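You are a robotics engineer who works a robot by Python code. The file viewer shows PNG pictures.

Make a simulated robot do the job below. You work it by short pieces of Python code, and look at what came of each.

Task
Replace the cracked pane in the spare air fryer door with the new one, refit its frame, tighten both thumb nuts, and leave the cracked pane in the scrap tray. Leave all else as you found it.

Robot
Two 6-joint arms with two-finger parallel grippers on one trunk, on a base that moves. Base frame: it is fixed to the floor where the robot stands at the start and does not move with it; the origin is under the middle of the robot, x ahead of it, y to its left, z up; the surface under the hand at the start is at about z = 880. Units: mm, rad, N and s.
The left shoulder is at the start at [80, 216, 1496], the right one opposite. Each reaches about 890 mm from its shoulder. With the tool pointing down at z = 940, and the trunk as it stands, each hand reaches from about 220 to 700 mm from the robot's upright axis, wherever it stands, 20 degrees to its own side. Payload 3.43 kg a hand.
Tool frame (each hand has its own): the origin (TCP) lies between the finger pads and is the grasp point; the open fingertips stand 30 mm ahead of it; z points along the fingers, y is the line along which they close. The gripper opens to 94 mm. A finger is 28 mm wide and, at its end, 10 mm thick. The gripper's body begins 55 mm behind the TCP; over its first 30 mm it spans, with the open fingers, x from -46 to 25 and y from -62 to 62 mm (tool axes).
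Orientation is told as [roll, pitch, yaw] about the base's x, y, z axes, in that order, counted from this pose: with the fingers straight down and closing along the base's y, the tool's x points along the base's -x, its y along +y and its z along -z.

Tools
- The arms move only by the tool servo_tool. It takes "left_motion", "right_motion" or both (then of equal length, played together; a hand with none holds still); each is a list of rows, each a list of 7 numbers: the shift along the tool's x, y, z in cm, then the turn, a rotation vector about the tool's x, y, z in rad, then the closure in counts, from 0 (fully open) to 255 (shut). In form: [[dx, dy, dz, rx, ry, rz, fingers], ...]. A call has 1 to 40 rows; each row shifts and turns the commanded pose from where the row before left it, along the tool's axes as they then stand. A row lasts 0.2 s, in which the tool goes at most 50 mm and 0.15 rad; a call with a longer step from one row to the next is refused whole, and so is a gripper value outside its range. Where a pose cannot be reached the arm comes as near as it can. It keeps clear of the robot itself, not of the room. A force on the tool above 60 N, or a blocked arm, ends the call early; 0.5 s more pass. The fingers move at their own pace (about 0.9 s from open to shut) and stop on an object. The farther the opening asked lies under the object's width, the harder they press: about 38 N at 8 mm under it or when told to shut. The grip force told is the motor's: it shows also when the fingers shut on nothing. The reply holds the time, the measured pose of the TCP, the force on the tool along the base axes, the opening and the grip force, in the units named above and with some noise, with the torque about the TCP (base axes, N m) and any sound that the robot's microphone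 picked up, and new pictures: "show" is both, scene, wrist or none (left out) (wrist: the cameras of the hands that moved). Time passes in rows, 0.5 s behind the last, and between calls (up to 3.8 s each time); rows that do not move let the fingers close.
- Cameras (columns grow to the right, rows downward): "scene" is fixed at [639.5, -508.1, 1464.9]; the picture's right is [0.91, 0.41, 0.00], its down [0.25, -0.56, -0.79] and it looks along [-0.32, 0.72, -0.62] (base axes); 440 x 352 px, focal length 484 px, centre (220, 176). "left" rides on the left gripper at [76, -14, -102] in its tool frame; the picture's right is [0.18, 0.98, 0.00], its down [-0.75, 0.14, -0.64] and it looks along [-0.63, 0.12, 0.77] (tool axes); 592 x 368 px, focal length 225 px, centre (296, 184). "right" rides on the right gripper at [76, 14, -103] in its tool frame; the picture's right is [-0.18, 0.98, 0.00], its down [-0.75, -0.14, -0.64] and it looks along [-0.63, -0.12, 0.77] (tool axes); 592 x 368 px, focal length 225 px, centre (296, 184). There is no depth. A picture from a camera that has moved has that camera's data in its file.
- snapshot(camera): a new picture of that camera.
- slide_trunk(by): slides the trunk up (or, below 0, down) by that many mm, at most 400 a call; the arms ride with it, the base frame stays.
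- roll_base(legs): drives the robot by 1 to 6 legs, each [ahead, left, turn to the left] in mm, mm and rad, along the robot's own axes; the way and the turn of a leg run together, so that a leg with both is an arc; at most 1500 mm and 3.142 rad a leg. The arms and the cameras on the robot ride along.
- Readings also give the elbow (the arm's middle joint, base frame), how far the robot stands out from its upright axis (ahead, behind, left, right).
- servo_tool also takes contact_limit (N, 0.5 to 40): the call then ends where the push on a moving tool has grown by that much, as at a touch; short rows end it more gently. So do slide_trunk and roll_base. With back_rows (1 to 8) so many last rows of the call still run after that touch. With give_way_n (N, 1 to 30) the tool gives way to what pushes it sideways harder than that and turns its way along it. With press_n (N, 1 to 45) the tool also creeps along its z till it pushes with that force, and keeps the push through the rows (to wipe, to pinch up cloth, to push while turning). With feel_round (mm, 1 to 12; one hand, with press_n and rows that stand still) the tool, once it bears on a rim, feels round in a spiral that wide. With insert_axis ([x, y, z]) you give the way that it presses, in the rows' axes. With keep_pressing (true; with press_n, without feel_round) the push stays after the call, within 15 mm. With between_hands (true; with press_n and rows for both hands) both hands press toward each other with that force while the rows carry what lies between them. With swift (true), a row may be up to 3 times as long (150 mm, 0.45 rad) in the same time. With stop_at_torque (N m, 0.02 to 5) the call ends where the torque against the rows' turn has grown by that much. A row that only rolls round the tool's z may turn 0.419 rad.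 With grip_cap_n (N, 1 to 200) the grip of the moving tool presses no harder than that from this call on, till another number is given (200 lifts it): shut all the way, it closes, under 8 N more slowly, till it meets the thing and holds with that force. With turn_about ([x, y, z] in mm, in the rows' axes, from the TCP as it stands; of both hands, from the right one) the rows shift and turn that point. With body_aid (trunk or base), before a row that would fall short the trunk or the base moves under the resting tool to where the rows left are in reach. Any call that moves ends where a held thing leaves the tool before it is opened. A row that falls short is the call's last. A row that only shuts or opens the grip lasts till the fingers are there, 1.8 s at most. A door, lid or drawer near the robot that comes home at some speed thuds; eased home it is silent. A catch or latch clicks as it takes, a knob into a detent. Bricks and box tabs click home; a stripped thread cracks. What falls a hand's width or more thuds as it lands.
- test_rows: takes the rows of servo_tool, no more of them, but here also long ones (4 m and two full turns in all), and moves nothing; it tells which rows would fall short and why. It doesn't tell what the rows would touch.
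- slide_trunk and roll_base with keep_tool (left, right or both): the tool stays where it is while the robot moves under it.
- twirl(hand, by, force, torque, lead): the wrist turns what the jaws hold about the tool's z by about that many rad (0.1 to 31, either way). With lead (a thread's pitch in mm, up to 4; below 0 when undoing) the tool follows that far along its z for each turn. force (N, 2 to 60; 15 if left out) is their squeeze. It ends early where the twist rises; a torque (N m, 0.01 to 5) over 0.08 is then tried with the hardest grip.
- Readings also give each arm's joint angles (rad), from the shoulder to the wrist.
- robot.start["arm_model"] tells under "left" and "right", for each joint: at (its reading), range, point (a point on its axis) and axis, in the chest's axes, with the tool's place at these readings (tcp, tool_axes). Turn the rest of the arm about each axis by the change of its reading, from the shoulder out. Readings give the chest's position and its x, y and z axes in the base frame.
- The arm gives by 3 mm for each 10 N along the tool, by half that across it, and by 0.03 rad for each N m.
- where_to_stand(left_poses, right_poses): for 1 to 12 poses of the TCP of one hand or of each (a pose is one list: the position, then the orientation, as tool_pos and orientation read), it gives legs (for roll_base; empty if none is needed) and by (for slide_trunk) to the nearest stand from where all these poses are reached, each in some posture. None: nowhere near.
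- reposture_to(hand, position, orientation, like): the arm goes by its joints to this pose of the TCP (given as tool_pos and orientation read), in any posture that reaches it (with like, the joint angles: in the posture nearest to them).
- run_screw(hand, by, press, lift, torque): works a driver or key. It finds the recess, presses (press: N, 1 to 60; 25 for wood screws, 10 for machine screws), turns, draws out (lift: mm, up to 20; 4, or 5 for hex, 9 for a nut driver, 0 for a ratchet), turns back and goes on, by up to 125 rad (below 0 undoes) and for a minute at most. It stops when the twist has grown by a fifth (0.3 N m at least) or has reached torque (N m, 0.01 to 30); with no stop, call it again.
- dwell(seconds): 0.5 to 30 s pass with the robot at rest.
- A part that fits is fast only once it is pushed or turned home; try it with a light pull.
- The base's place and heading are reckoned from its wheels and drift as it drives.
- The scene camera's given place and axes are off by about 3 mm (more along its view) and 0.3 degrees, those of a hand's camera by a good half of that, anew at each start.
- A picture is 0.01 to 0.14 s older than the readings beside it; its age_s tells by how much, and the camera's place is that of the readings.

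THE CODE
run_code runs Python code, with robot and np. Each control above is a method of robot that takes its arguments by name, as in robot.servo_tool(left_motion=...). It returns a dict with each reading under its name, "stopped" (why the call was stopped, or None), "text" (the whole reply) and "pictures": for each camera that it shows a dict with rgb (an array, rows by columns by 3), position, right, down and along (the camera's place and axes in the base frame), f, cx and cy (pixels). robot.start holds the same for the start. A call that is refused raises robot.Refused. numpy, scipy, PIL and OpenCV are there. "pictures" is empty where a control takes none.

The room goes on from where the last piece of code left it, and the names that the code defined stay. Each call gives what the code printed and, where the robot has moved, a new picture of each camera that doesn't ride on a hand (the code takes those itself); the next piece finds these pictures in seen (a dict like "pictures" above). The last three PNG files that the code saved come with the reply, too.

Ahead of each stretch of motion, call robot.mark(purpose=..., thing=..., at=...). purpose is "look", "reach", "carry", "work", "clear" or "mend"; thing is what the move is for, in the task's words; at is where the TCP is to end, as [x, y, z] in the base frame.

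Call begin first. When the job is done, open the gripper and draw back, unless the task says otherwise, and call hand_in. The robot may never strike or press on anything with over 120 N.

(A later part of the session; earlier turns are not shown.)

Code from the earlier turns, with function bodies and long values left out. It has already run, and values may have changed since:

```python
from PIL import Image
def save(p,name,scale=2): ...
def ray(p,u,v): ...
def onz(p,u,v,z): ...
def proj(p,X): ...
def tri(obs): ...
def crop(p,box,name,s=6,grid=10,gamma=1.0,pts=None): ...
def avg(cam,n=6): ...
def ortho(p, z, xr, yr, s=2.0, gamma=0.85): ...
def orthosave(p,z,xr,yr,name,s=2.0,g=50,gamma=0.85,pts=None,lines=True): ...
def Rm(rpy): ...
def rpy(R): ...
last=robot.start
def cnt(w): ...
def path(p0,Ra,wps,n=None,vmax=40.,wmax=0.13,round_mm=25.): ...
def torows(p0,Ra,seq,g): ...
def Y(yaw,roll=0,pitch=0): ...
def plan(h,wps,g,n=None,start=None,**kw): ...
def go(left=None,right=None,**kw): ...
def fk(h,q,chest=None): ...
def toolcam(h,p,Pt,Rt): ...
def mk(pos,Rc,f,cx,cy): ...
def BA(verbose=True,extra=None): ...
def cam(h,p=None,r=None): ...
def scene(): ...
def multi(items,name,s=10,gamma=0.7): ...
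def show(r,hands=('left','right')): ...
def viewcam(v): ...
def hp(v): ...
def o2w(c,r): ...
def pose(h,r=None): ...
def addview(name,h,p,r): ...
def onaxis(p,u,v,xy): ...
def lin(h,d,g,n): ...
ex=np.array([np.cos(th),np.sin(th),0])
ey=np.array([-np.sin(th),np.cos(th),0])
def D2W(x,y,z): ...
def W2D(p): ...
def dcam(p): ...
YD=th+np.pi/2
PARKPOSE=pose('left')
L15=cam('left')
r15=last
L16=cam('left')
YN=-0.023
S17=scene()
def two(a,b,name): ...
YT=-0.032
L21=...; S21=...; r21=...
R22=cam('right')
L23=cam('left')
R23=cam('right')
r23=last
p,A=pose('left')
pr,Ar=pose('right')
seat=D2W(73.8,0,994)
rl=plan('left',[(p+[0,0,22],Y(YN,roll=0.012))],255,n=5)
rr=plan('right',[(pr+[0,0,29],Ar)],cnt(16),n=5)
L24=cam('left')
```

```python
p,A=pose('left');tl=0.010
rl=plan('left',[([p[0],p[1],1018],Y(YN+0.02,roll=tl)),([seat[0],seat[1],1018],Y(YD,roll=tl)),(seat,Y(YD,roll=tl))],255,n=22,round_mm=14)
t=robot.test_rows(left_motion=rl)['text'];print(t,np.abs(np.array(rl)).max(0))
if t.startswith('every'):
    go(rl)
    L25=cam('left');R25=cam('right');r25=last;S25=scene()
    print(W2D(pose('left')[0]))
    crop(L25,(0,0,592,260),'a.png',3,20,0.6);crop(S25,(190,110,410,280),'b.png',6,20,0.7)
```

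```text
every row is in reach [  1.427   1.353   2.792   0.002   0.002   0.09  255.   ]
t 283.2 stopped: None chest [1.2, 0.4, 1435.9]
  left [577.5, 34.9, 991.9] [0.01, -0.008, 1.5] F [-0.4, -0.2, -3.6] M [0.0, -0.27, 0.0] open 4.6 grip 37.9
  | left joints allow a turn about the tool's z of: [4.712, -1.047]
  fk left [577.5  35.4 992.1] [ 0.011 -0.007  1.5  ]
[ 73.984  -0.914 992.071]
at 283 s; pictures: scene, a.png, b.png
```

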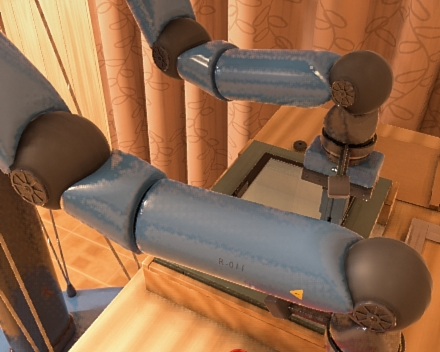

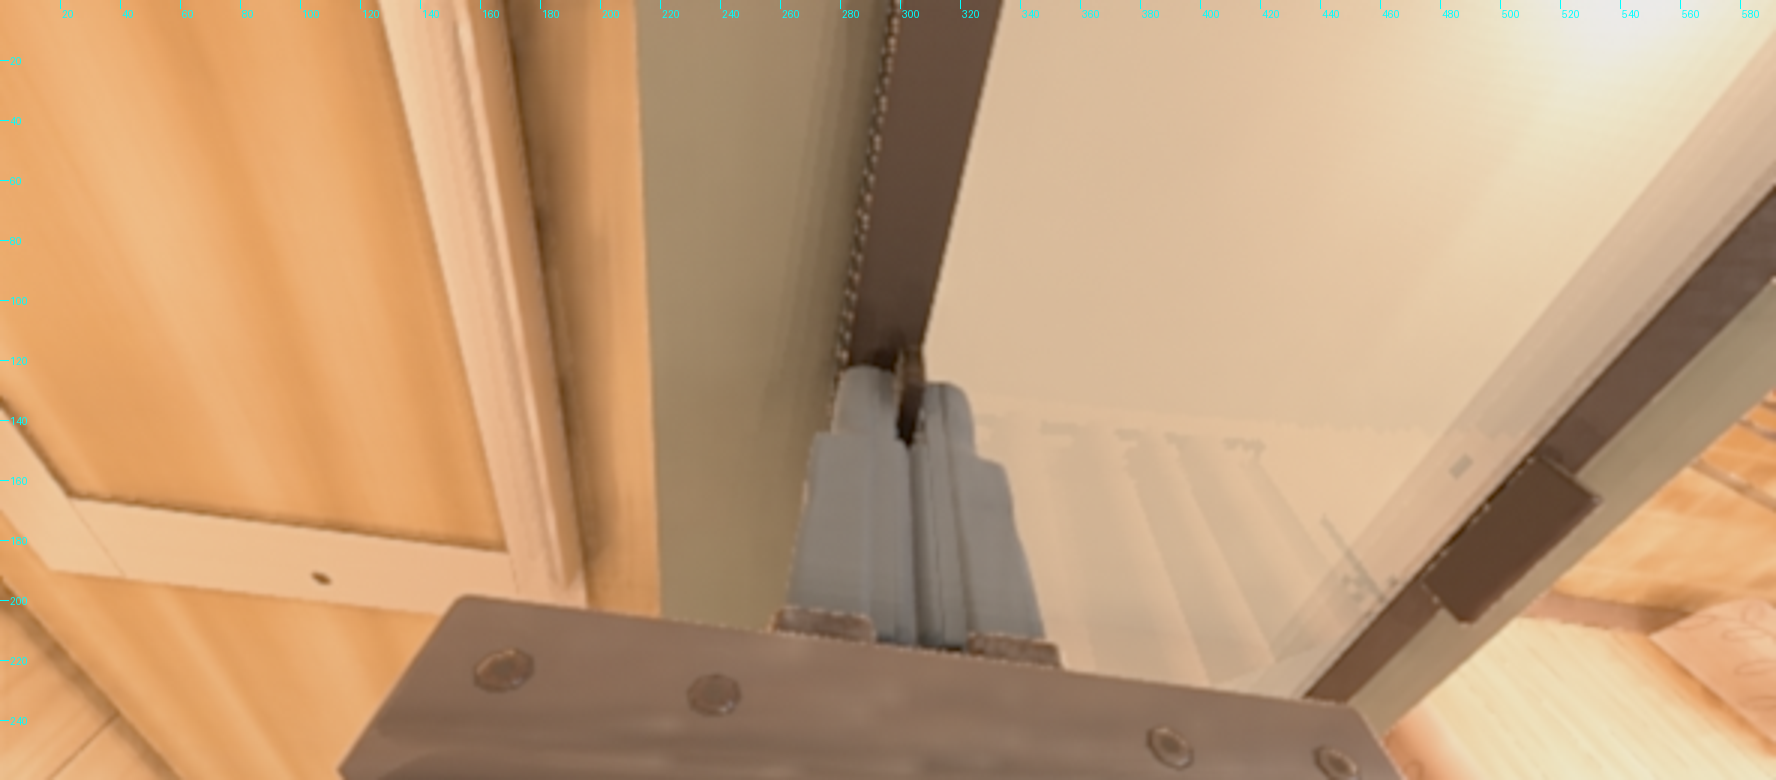

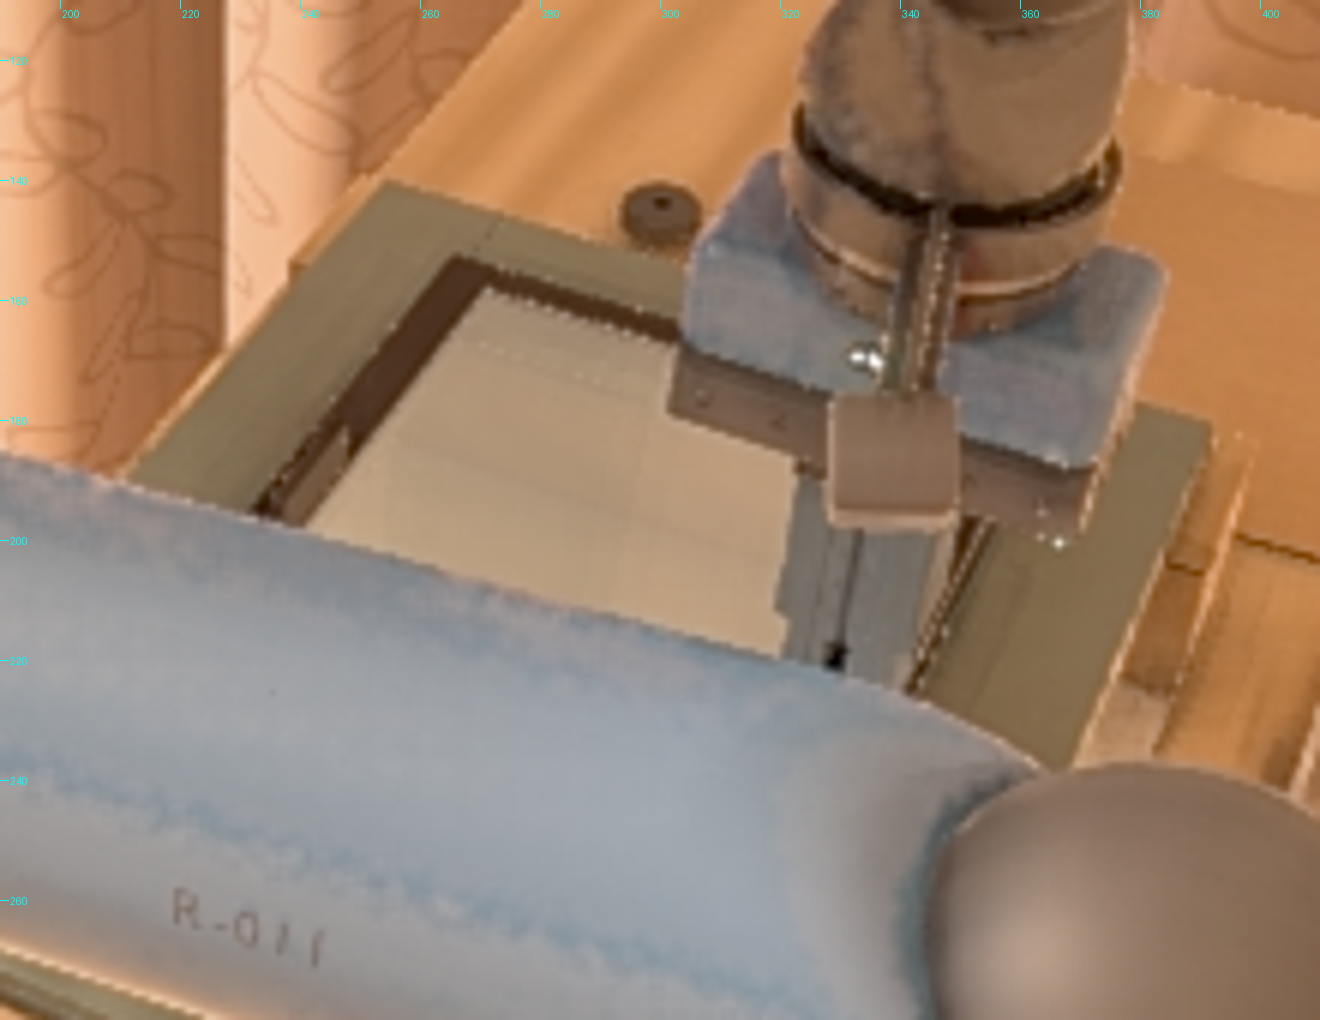

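```python
addview('L25','left',L25,r25)
ims=[orthosave(dcam(p),z,(-100,0),(60,140),None,6,10,0.6) for p,z in ((S17,948),(S21,948),(S25,957.5))]
im=Image.new('RGB',(ims[0].width*3,ims[0].height))
for i,a in enumerate(ims): im.paste(a,(i*a.width,0))
im.save('a.png')
a=orthosave(dcam(L25),948,(65,140),(-80,30),None,12,10,0.6);a.save('b.png')
def edgepts(p,z,xs,ys,s=8):
    o=ortho(dcam(p),z,xs,ys,s,1.0).astype(float).mean(2); return o
for z in (948,957.8):
    for y0 in (-65,-45,-25):
        o=edgepts(L25,z,(68,94),(y0-8,y0+8),4).mean(1)
        xs=94-np.arange(len(o))/4
        print(z,y0,' '.join('%.1f:%d'%(x,v) for x,v in zip(xs[::2],o[::2])))
```

```text
948 -65 94.0:51 93.5:48 93.0:47 92.5:47 92.0:48 91.5:47 91.0:45 90.5:41 90.0:38 89.5:37 89.0:35 88.5:33 88.0:32 87.5:26 87.0:29 86.5:48 86.0:49 85.5:36 85.0:34 84.5:36 84.0:36 83.5:37 83.0:37 82.5:37 82.0:37 81.5:37 81.0:37 80.5:37 80.0:37 79.5:37 79.0:37 78.5:37 78.0:37 77.5:37 77.0:37 76.5:37 76.0:37 75.5:37 75.0:37 74.5:37 74.0:37 73.5:37 73.0:37 72.5:37 72.0:38 71.5:38 71.0:38 70.5:34 70.0:41 69.5:88 69.0:141 68.5:155
948 -45 94.0:56 93.5:55 93.0:54 92.5:53 92.0:52 91.5:49 91.0:45 90.5:43 90.0:41 89.5:38 89.0:35 88.5:32 88.0:33 87.5:30 87.0:35 86.5:48 86.0:43 85.5:33 85.0:31 84.5:32 84.0:33 83.5:33 83.0:33 82.5:33 82.0:33 81.5:33 81.0:33 80.5:33 80.0:33 79.5:33 79.0:33 78.5:33 78.0:33 77.5:33 77.0:33 76.5:33 76.0:33 75.5:33 75.0:33 74.5:33 74.0:33 73.5:33 73.0:33 72.5:33 72.0:34 71.5:34 71.0:32 70.5:29 70.0:48 69.5:100 69.0:147 68.5:158
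948 -25 94.0:54 93.5:53 93.0:52 92.5:51 92.0:48 91.5:46 91.0:45 90.5:43 90.0:41 89.5:38 89.0:34 88.5:32 88.0:32 87.5:29 87.0:31 86.5:37 86.0:31 85.5:24 85.0:22 84.5:24 84.0:25 83.5:25 83.0:26 82.5:26 82.0:26 81.5:26 81.0:27 80.5:27 80.0:27 79.5:27 79.0:27 78.5:26 78.0:26 77.5:26 77.0:26 76.5:26 76.0:25 75.5:25 75.0:26 74.5:26 74.0:26 73.5:26 73.0:26 72.5:26 72.0:26 71.5:26 71.0:24 70.5:26 70.0:57 69.5:108 69.0:148 68.5:157
957.8 -65 94.0:55 93.5:51 93.0:48 92.5:48 92.0:48 91.5:48 91.0:47 90.5:42 90.0:39 89.5:37 89.0:35 88.5:33 88.0:33 87.5:25 87.0:35 86.5:52 86.0:42 85.5:34 85.0:36 84.5:36 84.0:37 83.5:37 83.0:37 82.5:37 82.0:37 81.5:37 81.0:37 80.5:37 80.0:37 79.5:37 79.0:37 78.5:37 78.0:37 77.5:37 77.0:37 76.5:37 76.0:37 75.5:37 75.0:37 74.5:37 74.0:37 73.5:37 73.0:37 72.5:38 72.0:36 71.5:35 71.0:72 70.5:132 70.0:155 69.5:152 69.0:150 68.5:150
957.8 -45 94.0:58 93.5:55 93.0:54 92.5:53 92.0:52 91.5:50 91.0:46 90.5:43 90.0:41 89.5:39 89.0:35 88.5:32 88.0:33 87.5:29 87.0:39 86.5:47 86.0:36 85.5:30 85.0:31 84.5:32 84.0:32 83.5:33 83.0:33 82.5:33 82.0:33 81.5:33 81.0:32 80.5:33 80.0:33 79.5:33 79.0:32 78.5:32 78.0:32 77.5:32 77.0:32 76.5:32 76.0:32 75.5:32 75.0:32 74.5:33 74.0:33 73.5:33 73.0:33 72.5:33 72.0:29 71.5:37 71.0:85 70.5:140 70.0:158 69.5:155 69.0:152 68.5:152
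957.8 -25 94.0:54 93.5:53 93.0:53 92.5:51 92.0:49 91.5:46 91.0:44 90.5:43 90.0:41 89.5:37 89.0:32 88.5:32 88.0:31 87.5:28 87.0:34 86.5:35 86.0:25 85.5:20 85.0:21 84.5:22 84.0:23 83.5:23 83.0:24 82.5:24 82.0:24 81.5:24 81.0:25 80.5:24 80.0:24 79.5:23 79.0:23 78.5:23 78.0:22 77.5:22 77.0:21 76.5:22 76.0:22 75.5:22 75.0:22 74.5:22 74.0:23 73.5:23 73.0:24 72.5:23 72.0:20 71.5:41 71.0:92 70.5:139 70.0:154 69.5:153 69.0:150 68.5:150
at 283 s; pictures: a.png, b.png
```

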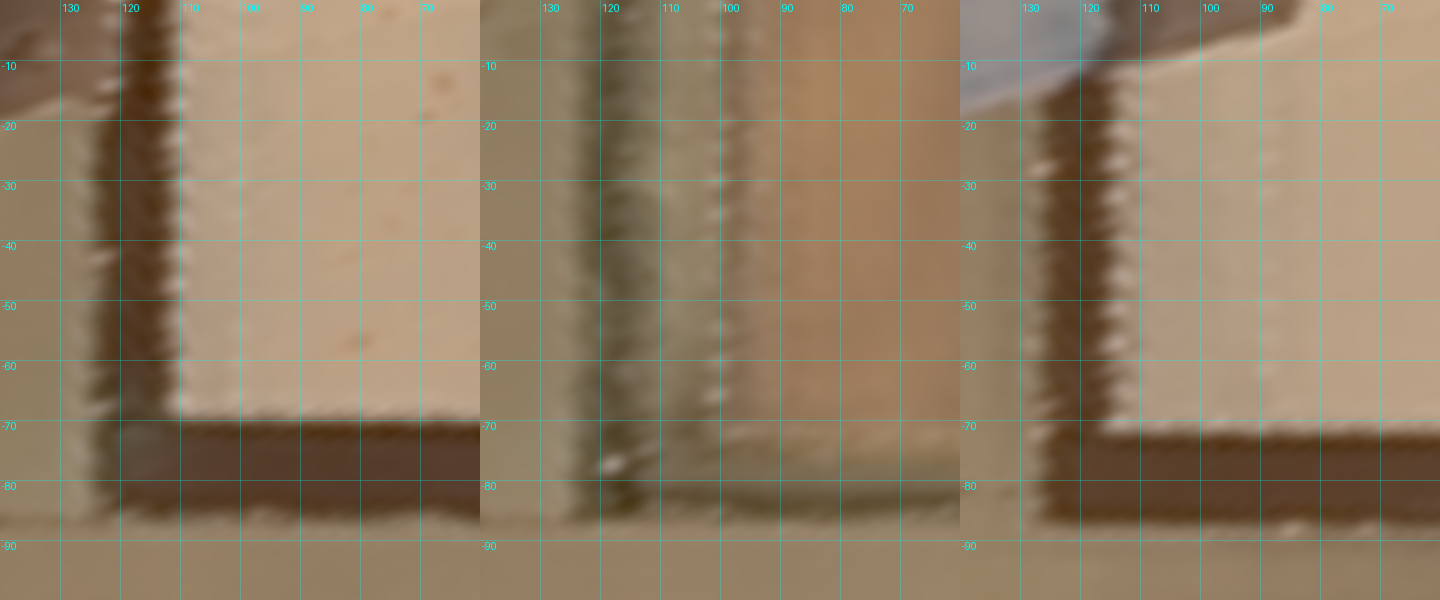

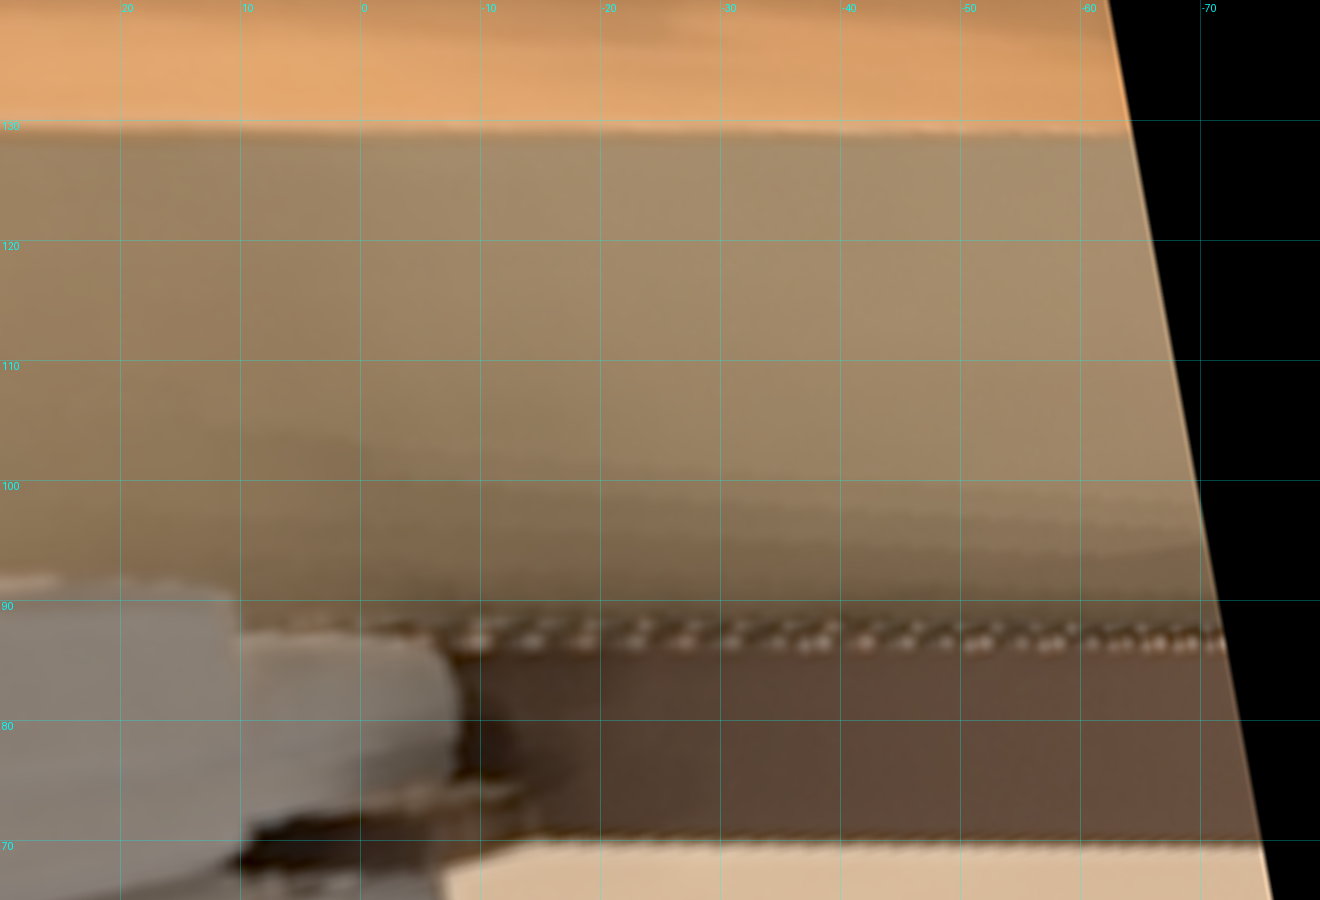

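```python
p,A=pose('left')
B=Y(YD,roll=0.009,pitch=-0.002)
q=p+ex*0.6-ey*0.3
rl=torows(p,A,[(q+[0,0,-2],B)]+[(q+[0,0,-2-2.2*k],B) for k in range(1,6)],255)
go(rl,contact_limit=4)
print(W2D(pose('left')[0]))
L26=cam('left');r26=last;S26=scene()
crop(L26,(200,0,592,260),'a.png',4,20,0.6)
ims=[orthosave(dcam(p),z,(-100,0),(60,140),None,6,10,0.6) for p,z in ((S17,948),(S26,948))]
two(*ims,'b.png')
```

```text
t 285.1 stopped: stopped in row 6 (left hand): the force on the tool changed by as much as was asked; the commanded pose now lies on the row's line, as far along as the tool got chest [0.9, 0.5, 1435.9]
  left [577.0, 34.9, 984.1] [0.01, 0.01, 1.502] F [0.5, 0.6, -1.6] M [-0.23, -0.27, -0.03] open 4.6 grip 37.9
  | left joints allow a turn about the tool's z of: [4.712, -1.047]
  | stopped in row 6 (left hand): the force on the tool changed by as much as was asked; the commanded pose now lies on the row's line, as far along as the tool got
  fk left [577.5  35.5 983.9] [0.009 0.011 1.502]
[ 73.97   -0.821 983.95 ]
at 285 s; pictures: scene, a.png, b.png
```

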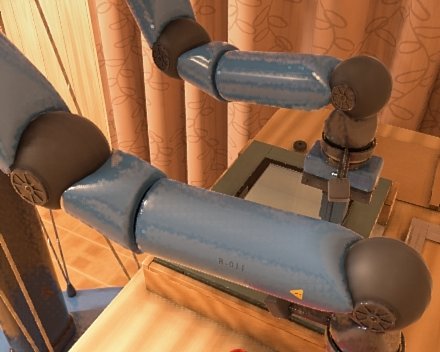

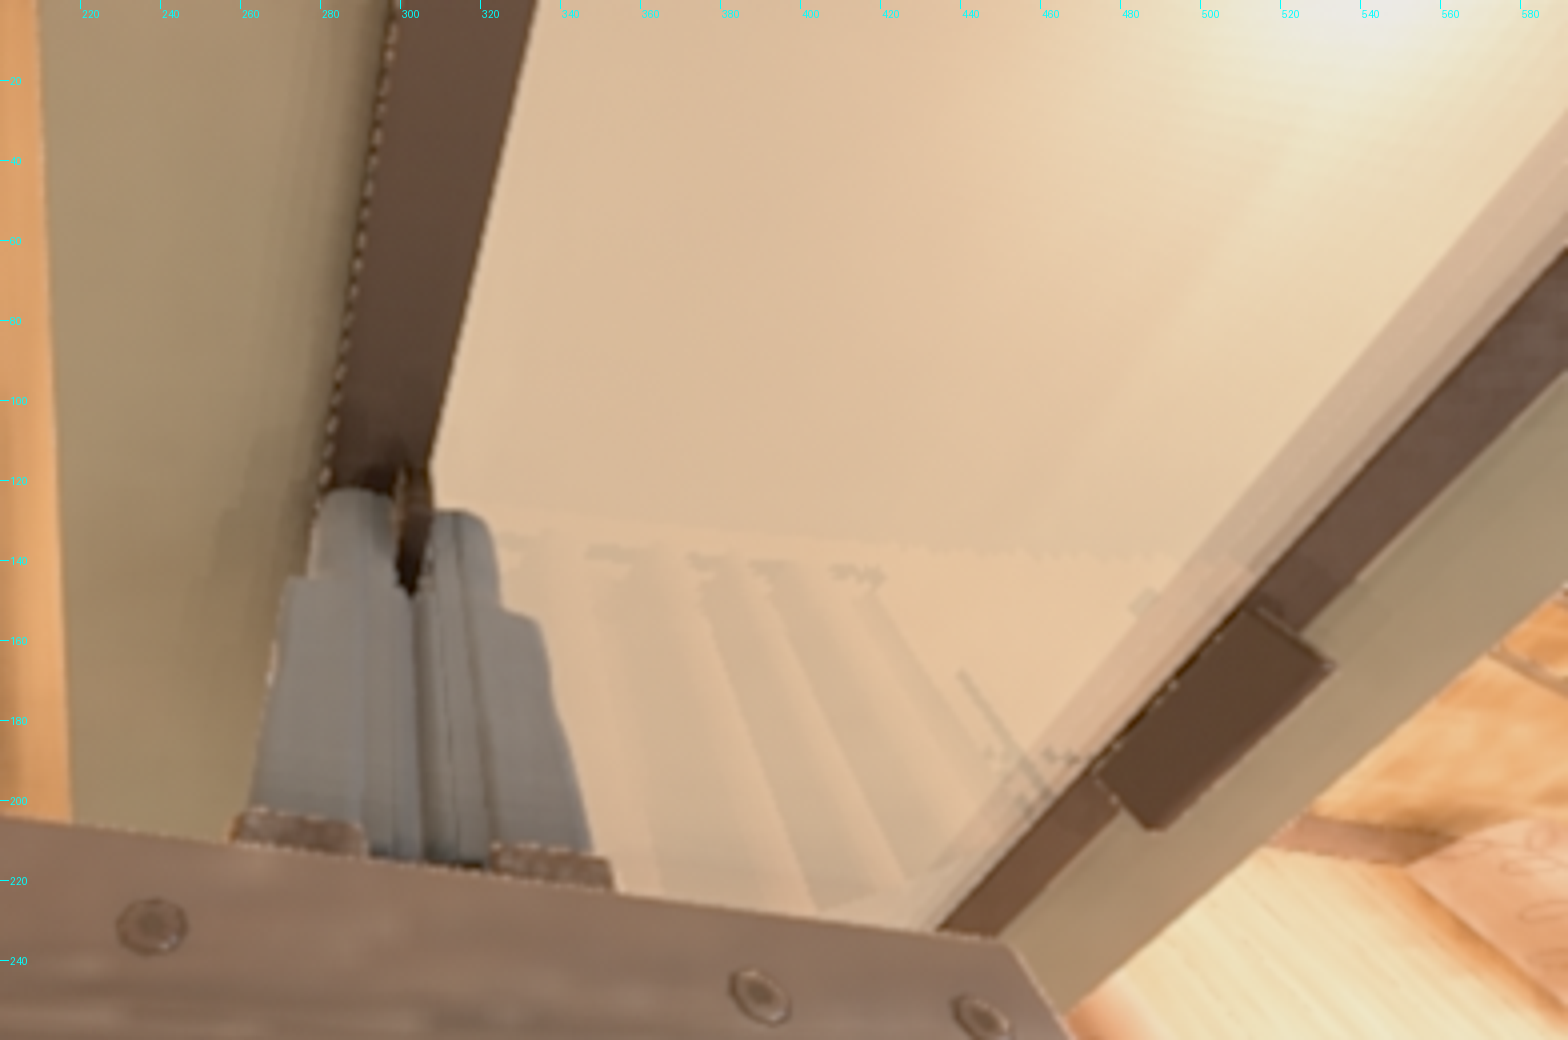

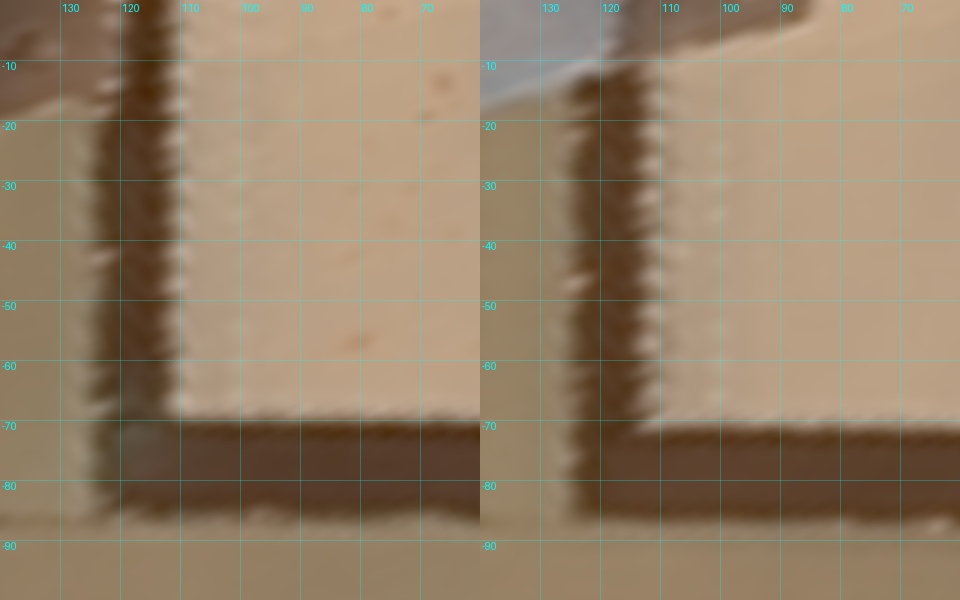

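```python
go(lin('left',ey*1.8,255,3)+[[0]*6+[255]]*2)
print(W2D(pose('left')[0]),last.get('left_mean force'))
```

```text
t 286.1 stopped: None chest [1.4, 0.4, 1435.9]
  left [577.3, 35.7, 984.1] [0.009, -0.005, 1.503] F [-0.5, 0.1, -3.4] M [0.0, -0.28, 0.01] open 4.6 grip 38.3
  | left joints allow a turn about the tool's z of: [4.712, -1.047]
  fk left [577.4  36.4 983.9] [ 0.009 -0.005  1.502]
[ 73.85    0.068 983.946] [-0.16, 0.51, -4.15]
at 286 s; pictures: scene
```

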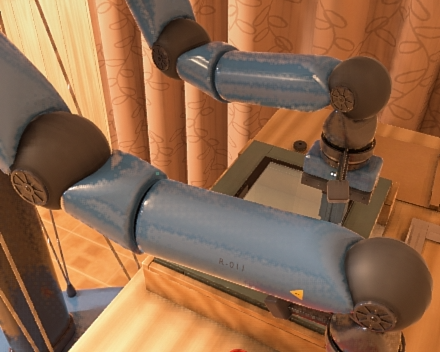

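```python
p,A=pose('left')
B=Y(YD,roll=0.003,pitch=-0.003)
rl=torows(p,A,[(p+[0,0,-1.2*k],B) for k in range(1,5)],255)
go(rl,contact_limit=6)
print(W2D(pose('left')[0]))
L27=cam('left');r27=last;S27=scene()
crop(L27,(200,0,592,260),'a.png',4,20,0.6)
ims=[orthosave(dcam(p),z,(-100,0),(60,140),None,6,10,0.6) for p,z in ((S17,948),(S27,948))]
two(*ims,'b.png')
```

```text
t 287.2 stopped: None chest [1.2, 0.5, 1435.9]
  left [577.8, 37.5, 979.7] [0.01, -0.003, 1.501] F [-0.2, -0.1, -2.9] M [-0.01, -0.27, 0.0] open 4.6 grip 38.2
  | left joints allow a turn about the tool's z of: [4.712, -1.047]
  fk left [578.1  37.7 980.1] [ 0.009 -0.003  1.502]
[ 74.445   1.397 980.054]
at 287 s; pictures: scene, a.png, b.png
```

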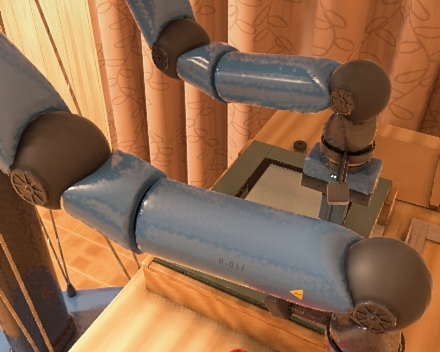

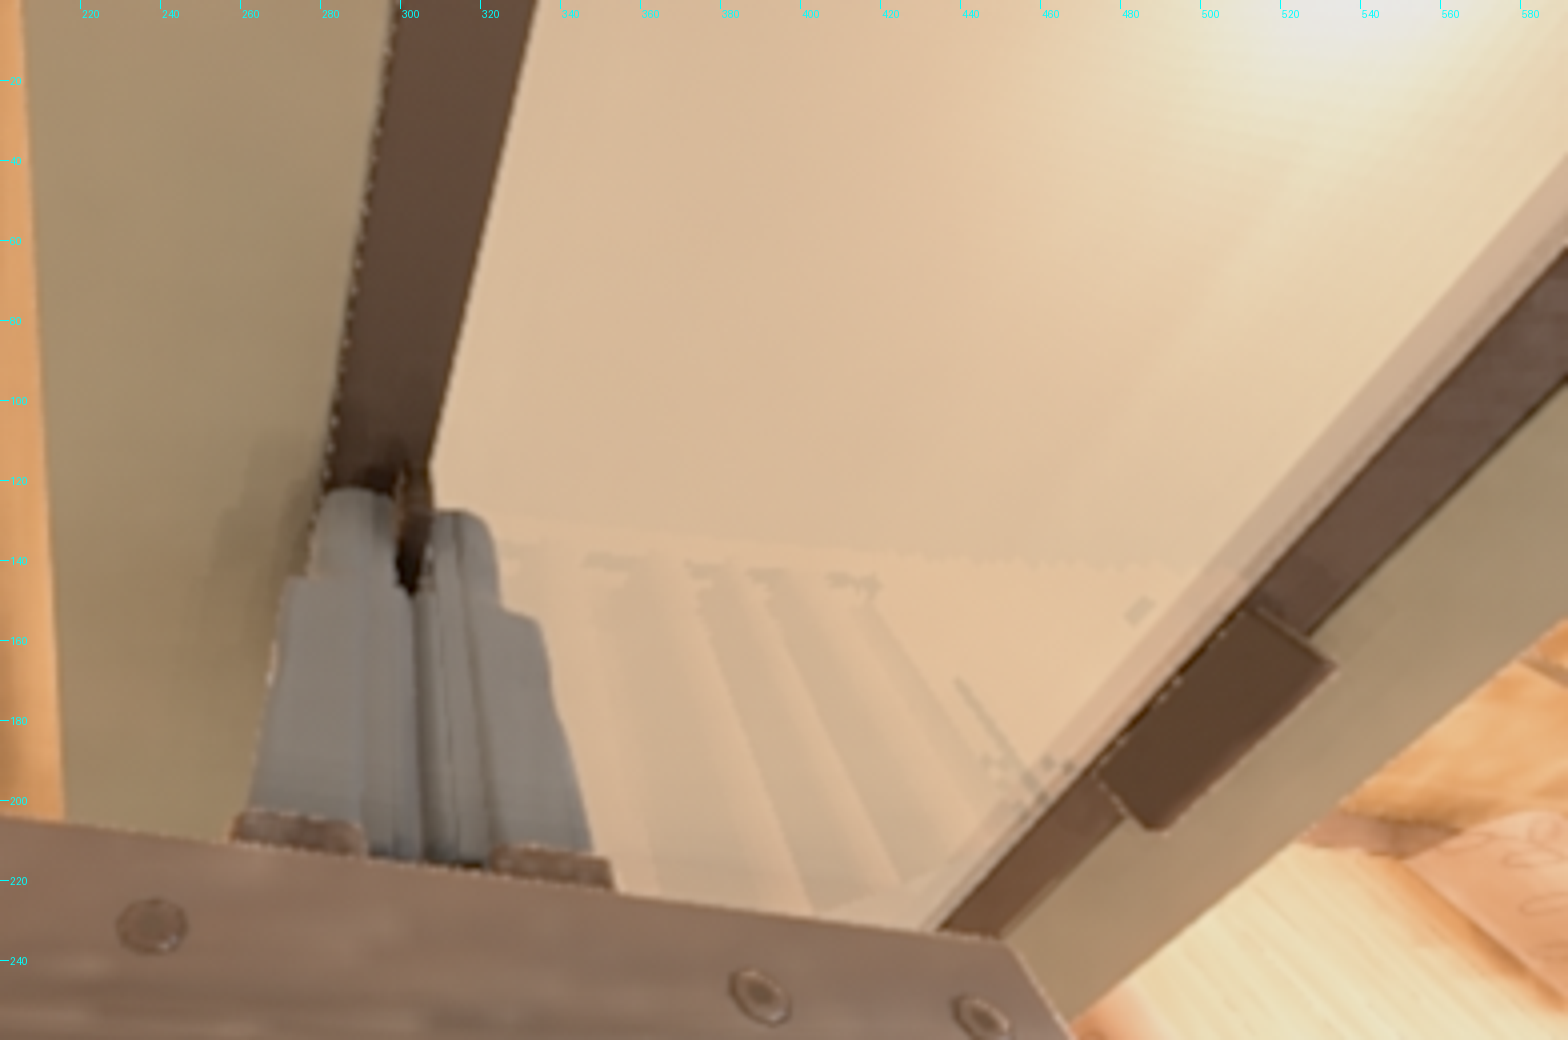

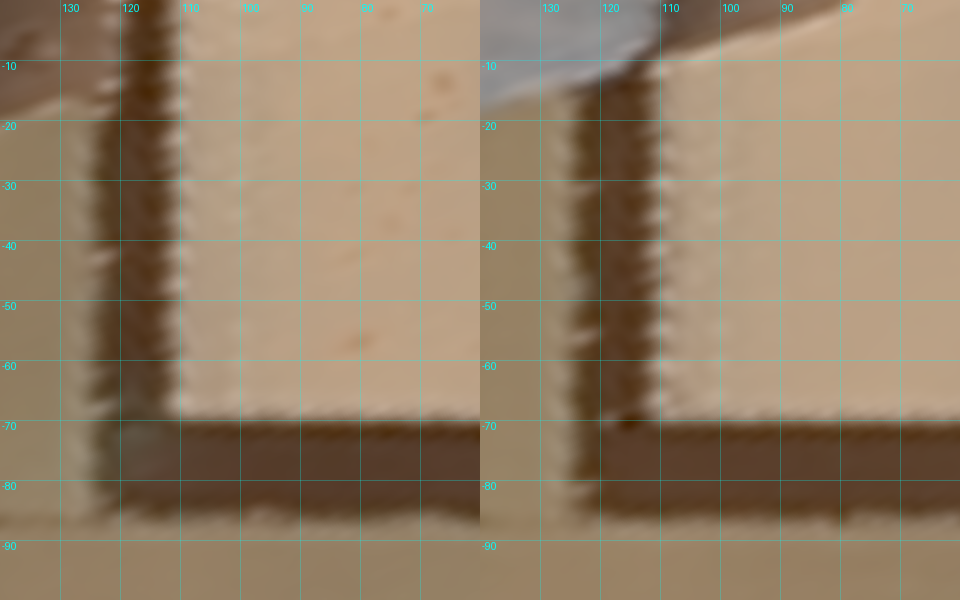

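```python
go(lin('left',[0,0,-2.0],255,2)+[[0]*6+[255]]*2,contact_limit=6)
print(W2D(pose('left')[0]),last.get('left_mean force'))
```

```text
t 288.4 stopped: stopped in row 4 (left hand): the force on the tool changed by as much as was asked; the commanded pose now lies on the row's line, as far along as the tool got chest [0.9, 0.4, 1435.9]
  left [578.1, 37.1, 979.7] [0.01, -0.003, 1.499] F [-0.2, 0.5, -1.0] M [0.02, -0.26, -0.05] open 4.6 grip 37.8
  | left joints allow a turn about the tool's z of: [4.712, -1.047]
  | stopped in row 4 (left hand): the force on the tool changed by as much as was asked; the commanded pose now lies on the row's line, as far along as the tool got
  fk left [578.2  36.6 980.1] [ 0.009 -0.002  1.5  ]
[ 74.634   0.344 980.059] [0.46, 1.05, 2.71]
at 288 s; pictures: scene
```

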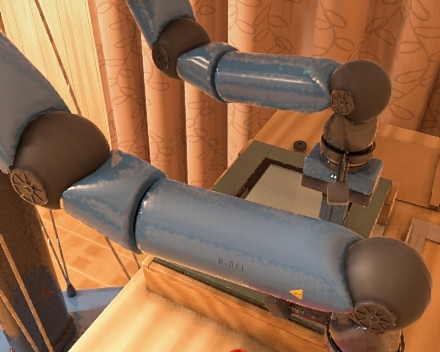

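```python
robot.mark(purpose='clear',thing='new pane',at=list(map(float,D2W(74,0,1008))))
go([[0]*6+[cnt(17)]])
L28=cam('left');r28=last
p,A=pose('left')
robot.mark(purpose='reach',thing='frame',at=list(map(float,PARKPOSE[0])))
hov=PARKPOSE[0]+[0,0,91]
rl=plan('left',[([p[0],p[1],1008],Y(YD)),(hov,Y(1.5015,roll=-0.003))],cnt(17),n=8,round_mm=10)
t=robot.test_rows(left_motion=rl)['text'];print(t)
if t.startswith('every'):
    go(rl)
    L29=cam('left');r29=last;S29=scene()
    save(L29,'a.png')
    two(orthosave(dcam(L16),948,(-110,140),(-70,150),None,3.5,20,0.6),orthosave(dcam(L29),948,(-110,140),(-70,150),None,3.5,20,0.6),'b.png')
    two(orthosave(dcam(S17),948,(-110,110),(0,170),None,4,20,0.6),orthosave(dcam(S29),948,(-110,110),(0,170),None,4,20,0.6),'c.png')
```

```text
t 289.1 stopped: None chest [-0.7, 0.8, 1435.7]
  left [576.9, 36.8, 981.0] [0.01, -0.003, 1.499] F [-1.8, 0.8, 2.9] M [-0.02, 0.01, -0.03] open 16.7 grip 0.1
  | left joints allow a turn about the tool's z of: [4.712, -1.047]
  fk left [576.5  36.8 980.6] [ 0.009 -0.002  1.5  ]
every row is in reach
t 291.2 stopped: None chest [-0.5, 0.9, 1435.6]
  left [686.9, 41.5, 1004.8] [-0.003, 0.002, 1.5] F [0.0, 0.2, -0.3] M [0.01, 0.0, -0.01] open 16.5 grip 0.0
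  | left joints allow a turn about the tool's z of: [4.712, -1.222]
  fk left [ 686.5   41.9 1004.7] [-0.003  0.002  1.502]
at 291 s; pictures: scene, a.png, b.png, c.png
```

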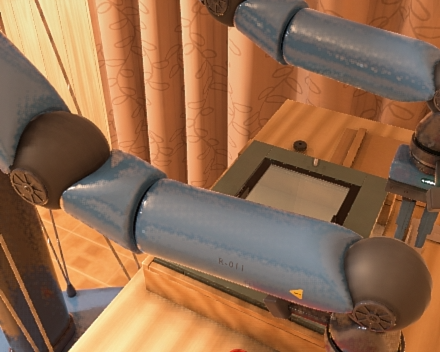

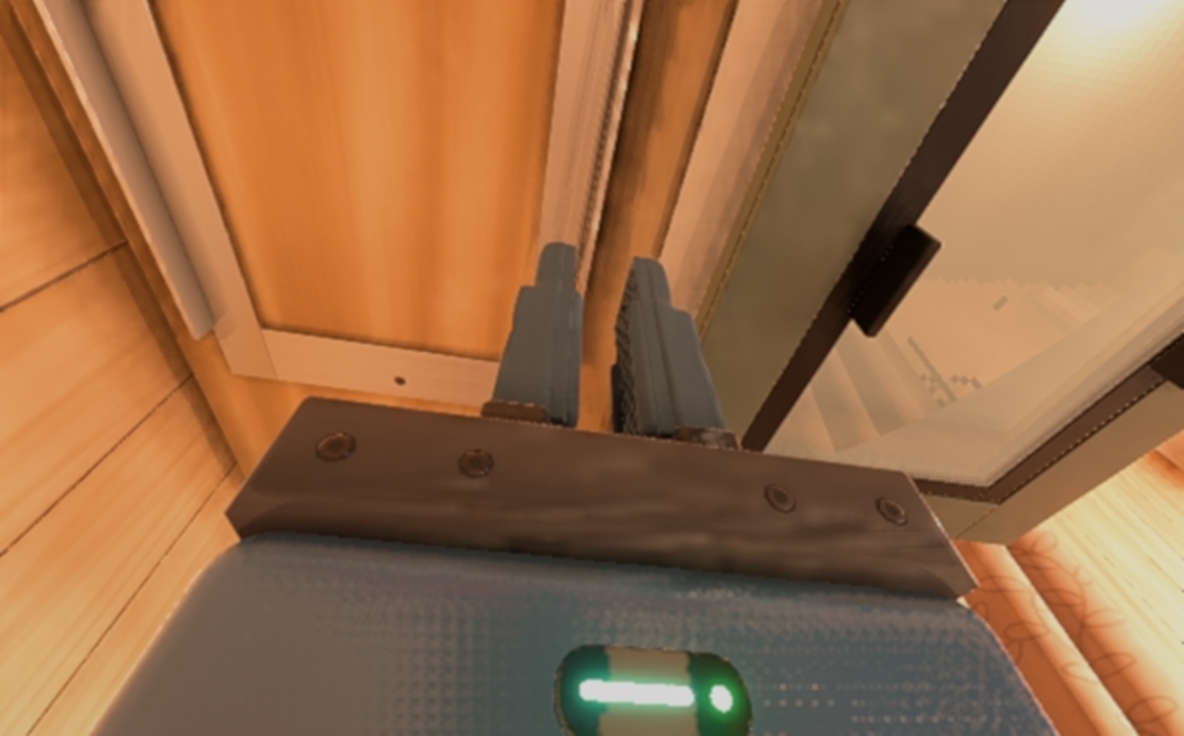

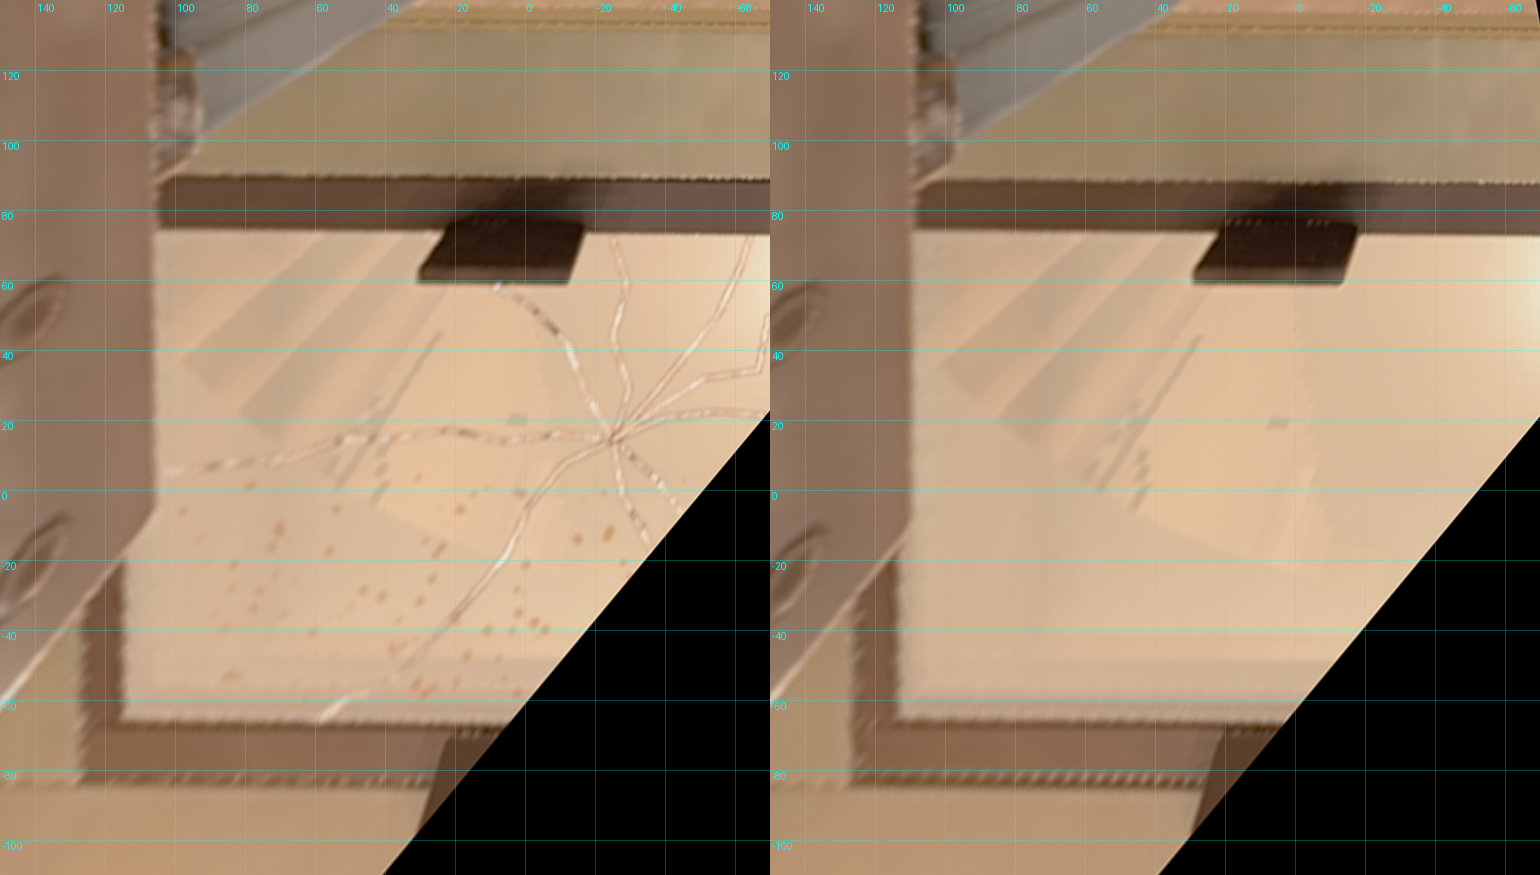

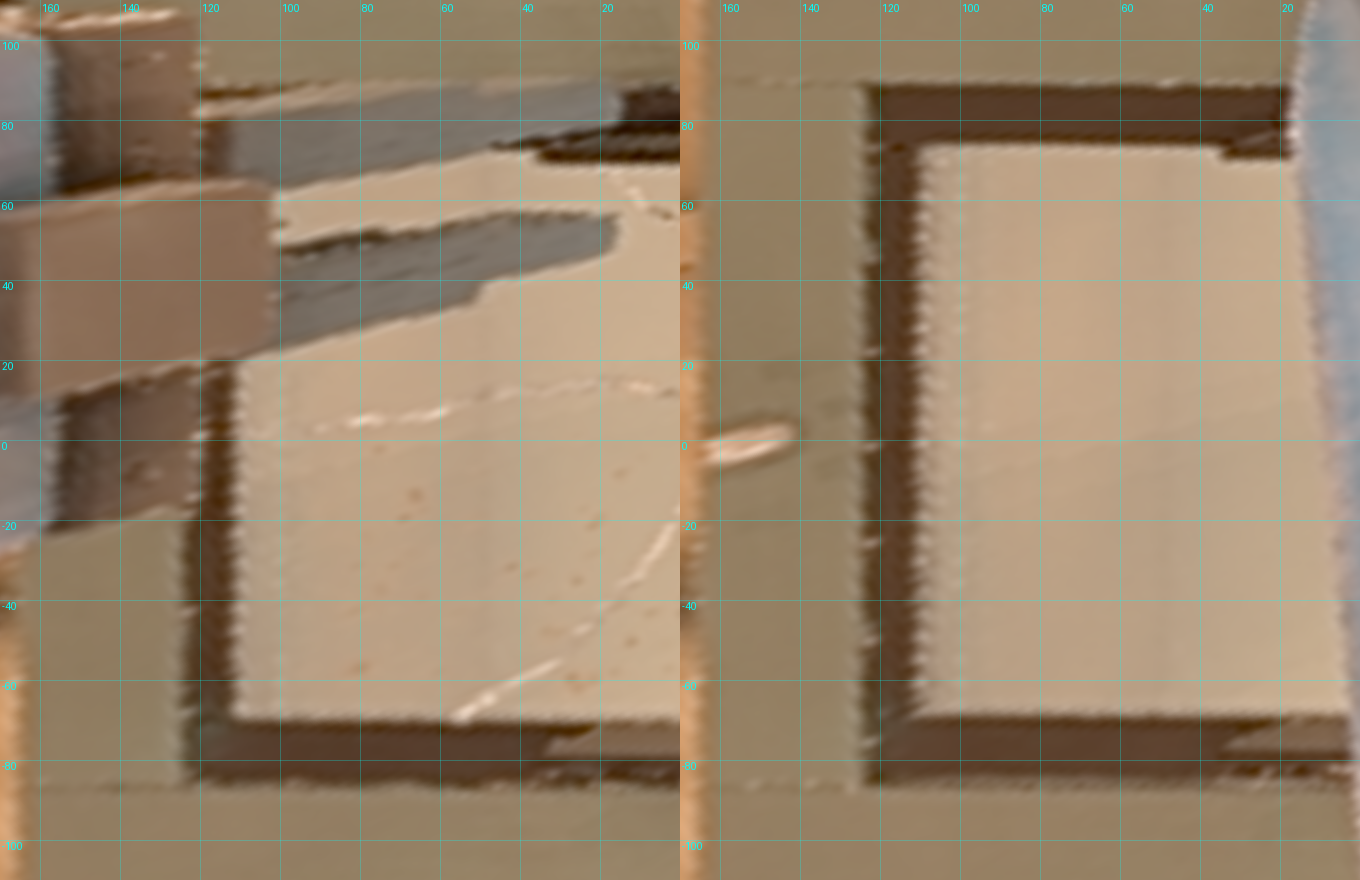

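```python
addview('L29','left',L29,r29)
show(robot.slide_trunk(by=-88,keep_tool='right'))
L30=cam('left');r30=last
multi([(L15,(0,100,330,260)),],'a.png',5,0.7);multi([(L30,(0,100,330,260)),],'b.png',5,0.7)
print(pose('left',r15)[0],pose('left')[0])
```

```text
t 293.2 stopped: None chest [0.7, 1.2, 1348.2]
  left [686.8, 42.2, 916.4] [-0.003, 0.001, 1.5] F [0.2, 0.3, -0.1] M [0.01, 0.01, -0.03] open 16.5 grip 0.1
  right [656.3, -221.6, 948.9] [-0.006, -0.003, -0.032] F [-0.8, 0.5, -0.2] M [-0.01, -0.04, -0.03] open 15.5 grip 0.1
  fk left [686.9  41.7 917.3] [-0.004  0.002  1.501]
  fk right [ 656.7 -221.3  949.7] [-0.006 -0.003 -0.032]
[686.037  39.391 914.404] [686.886  41.742 917.271]
at 293 s; pictures: scene, a.png, b.png
```

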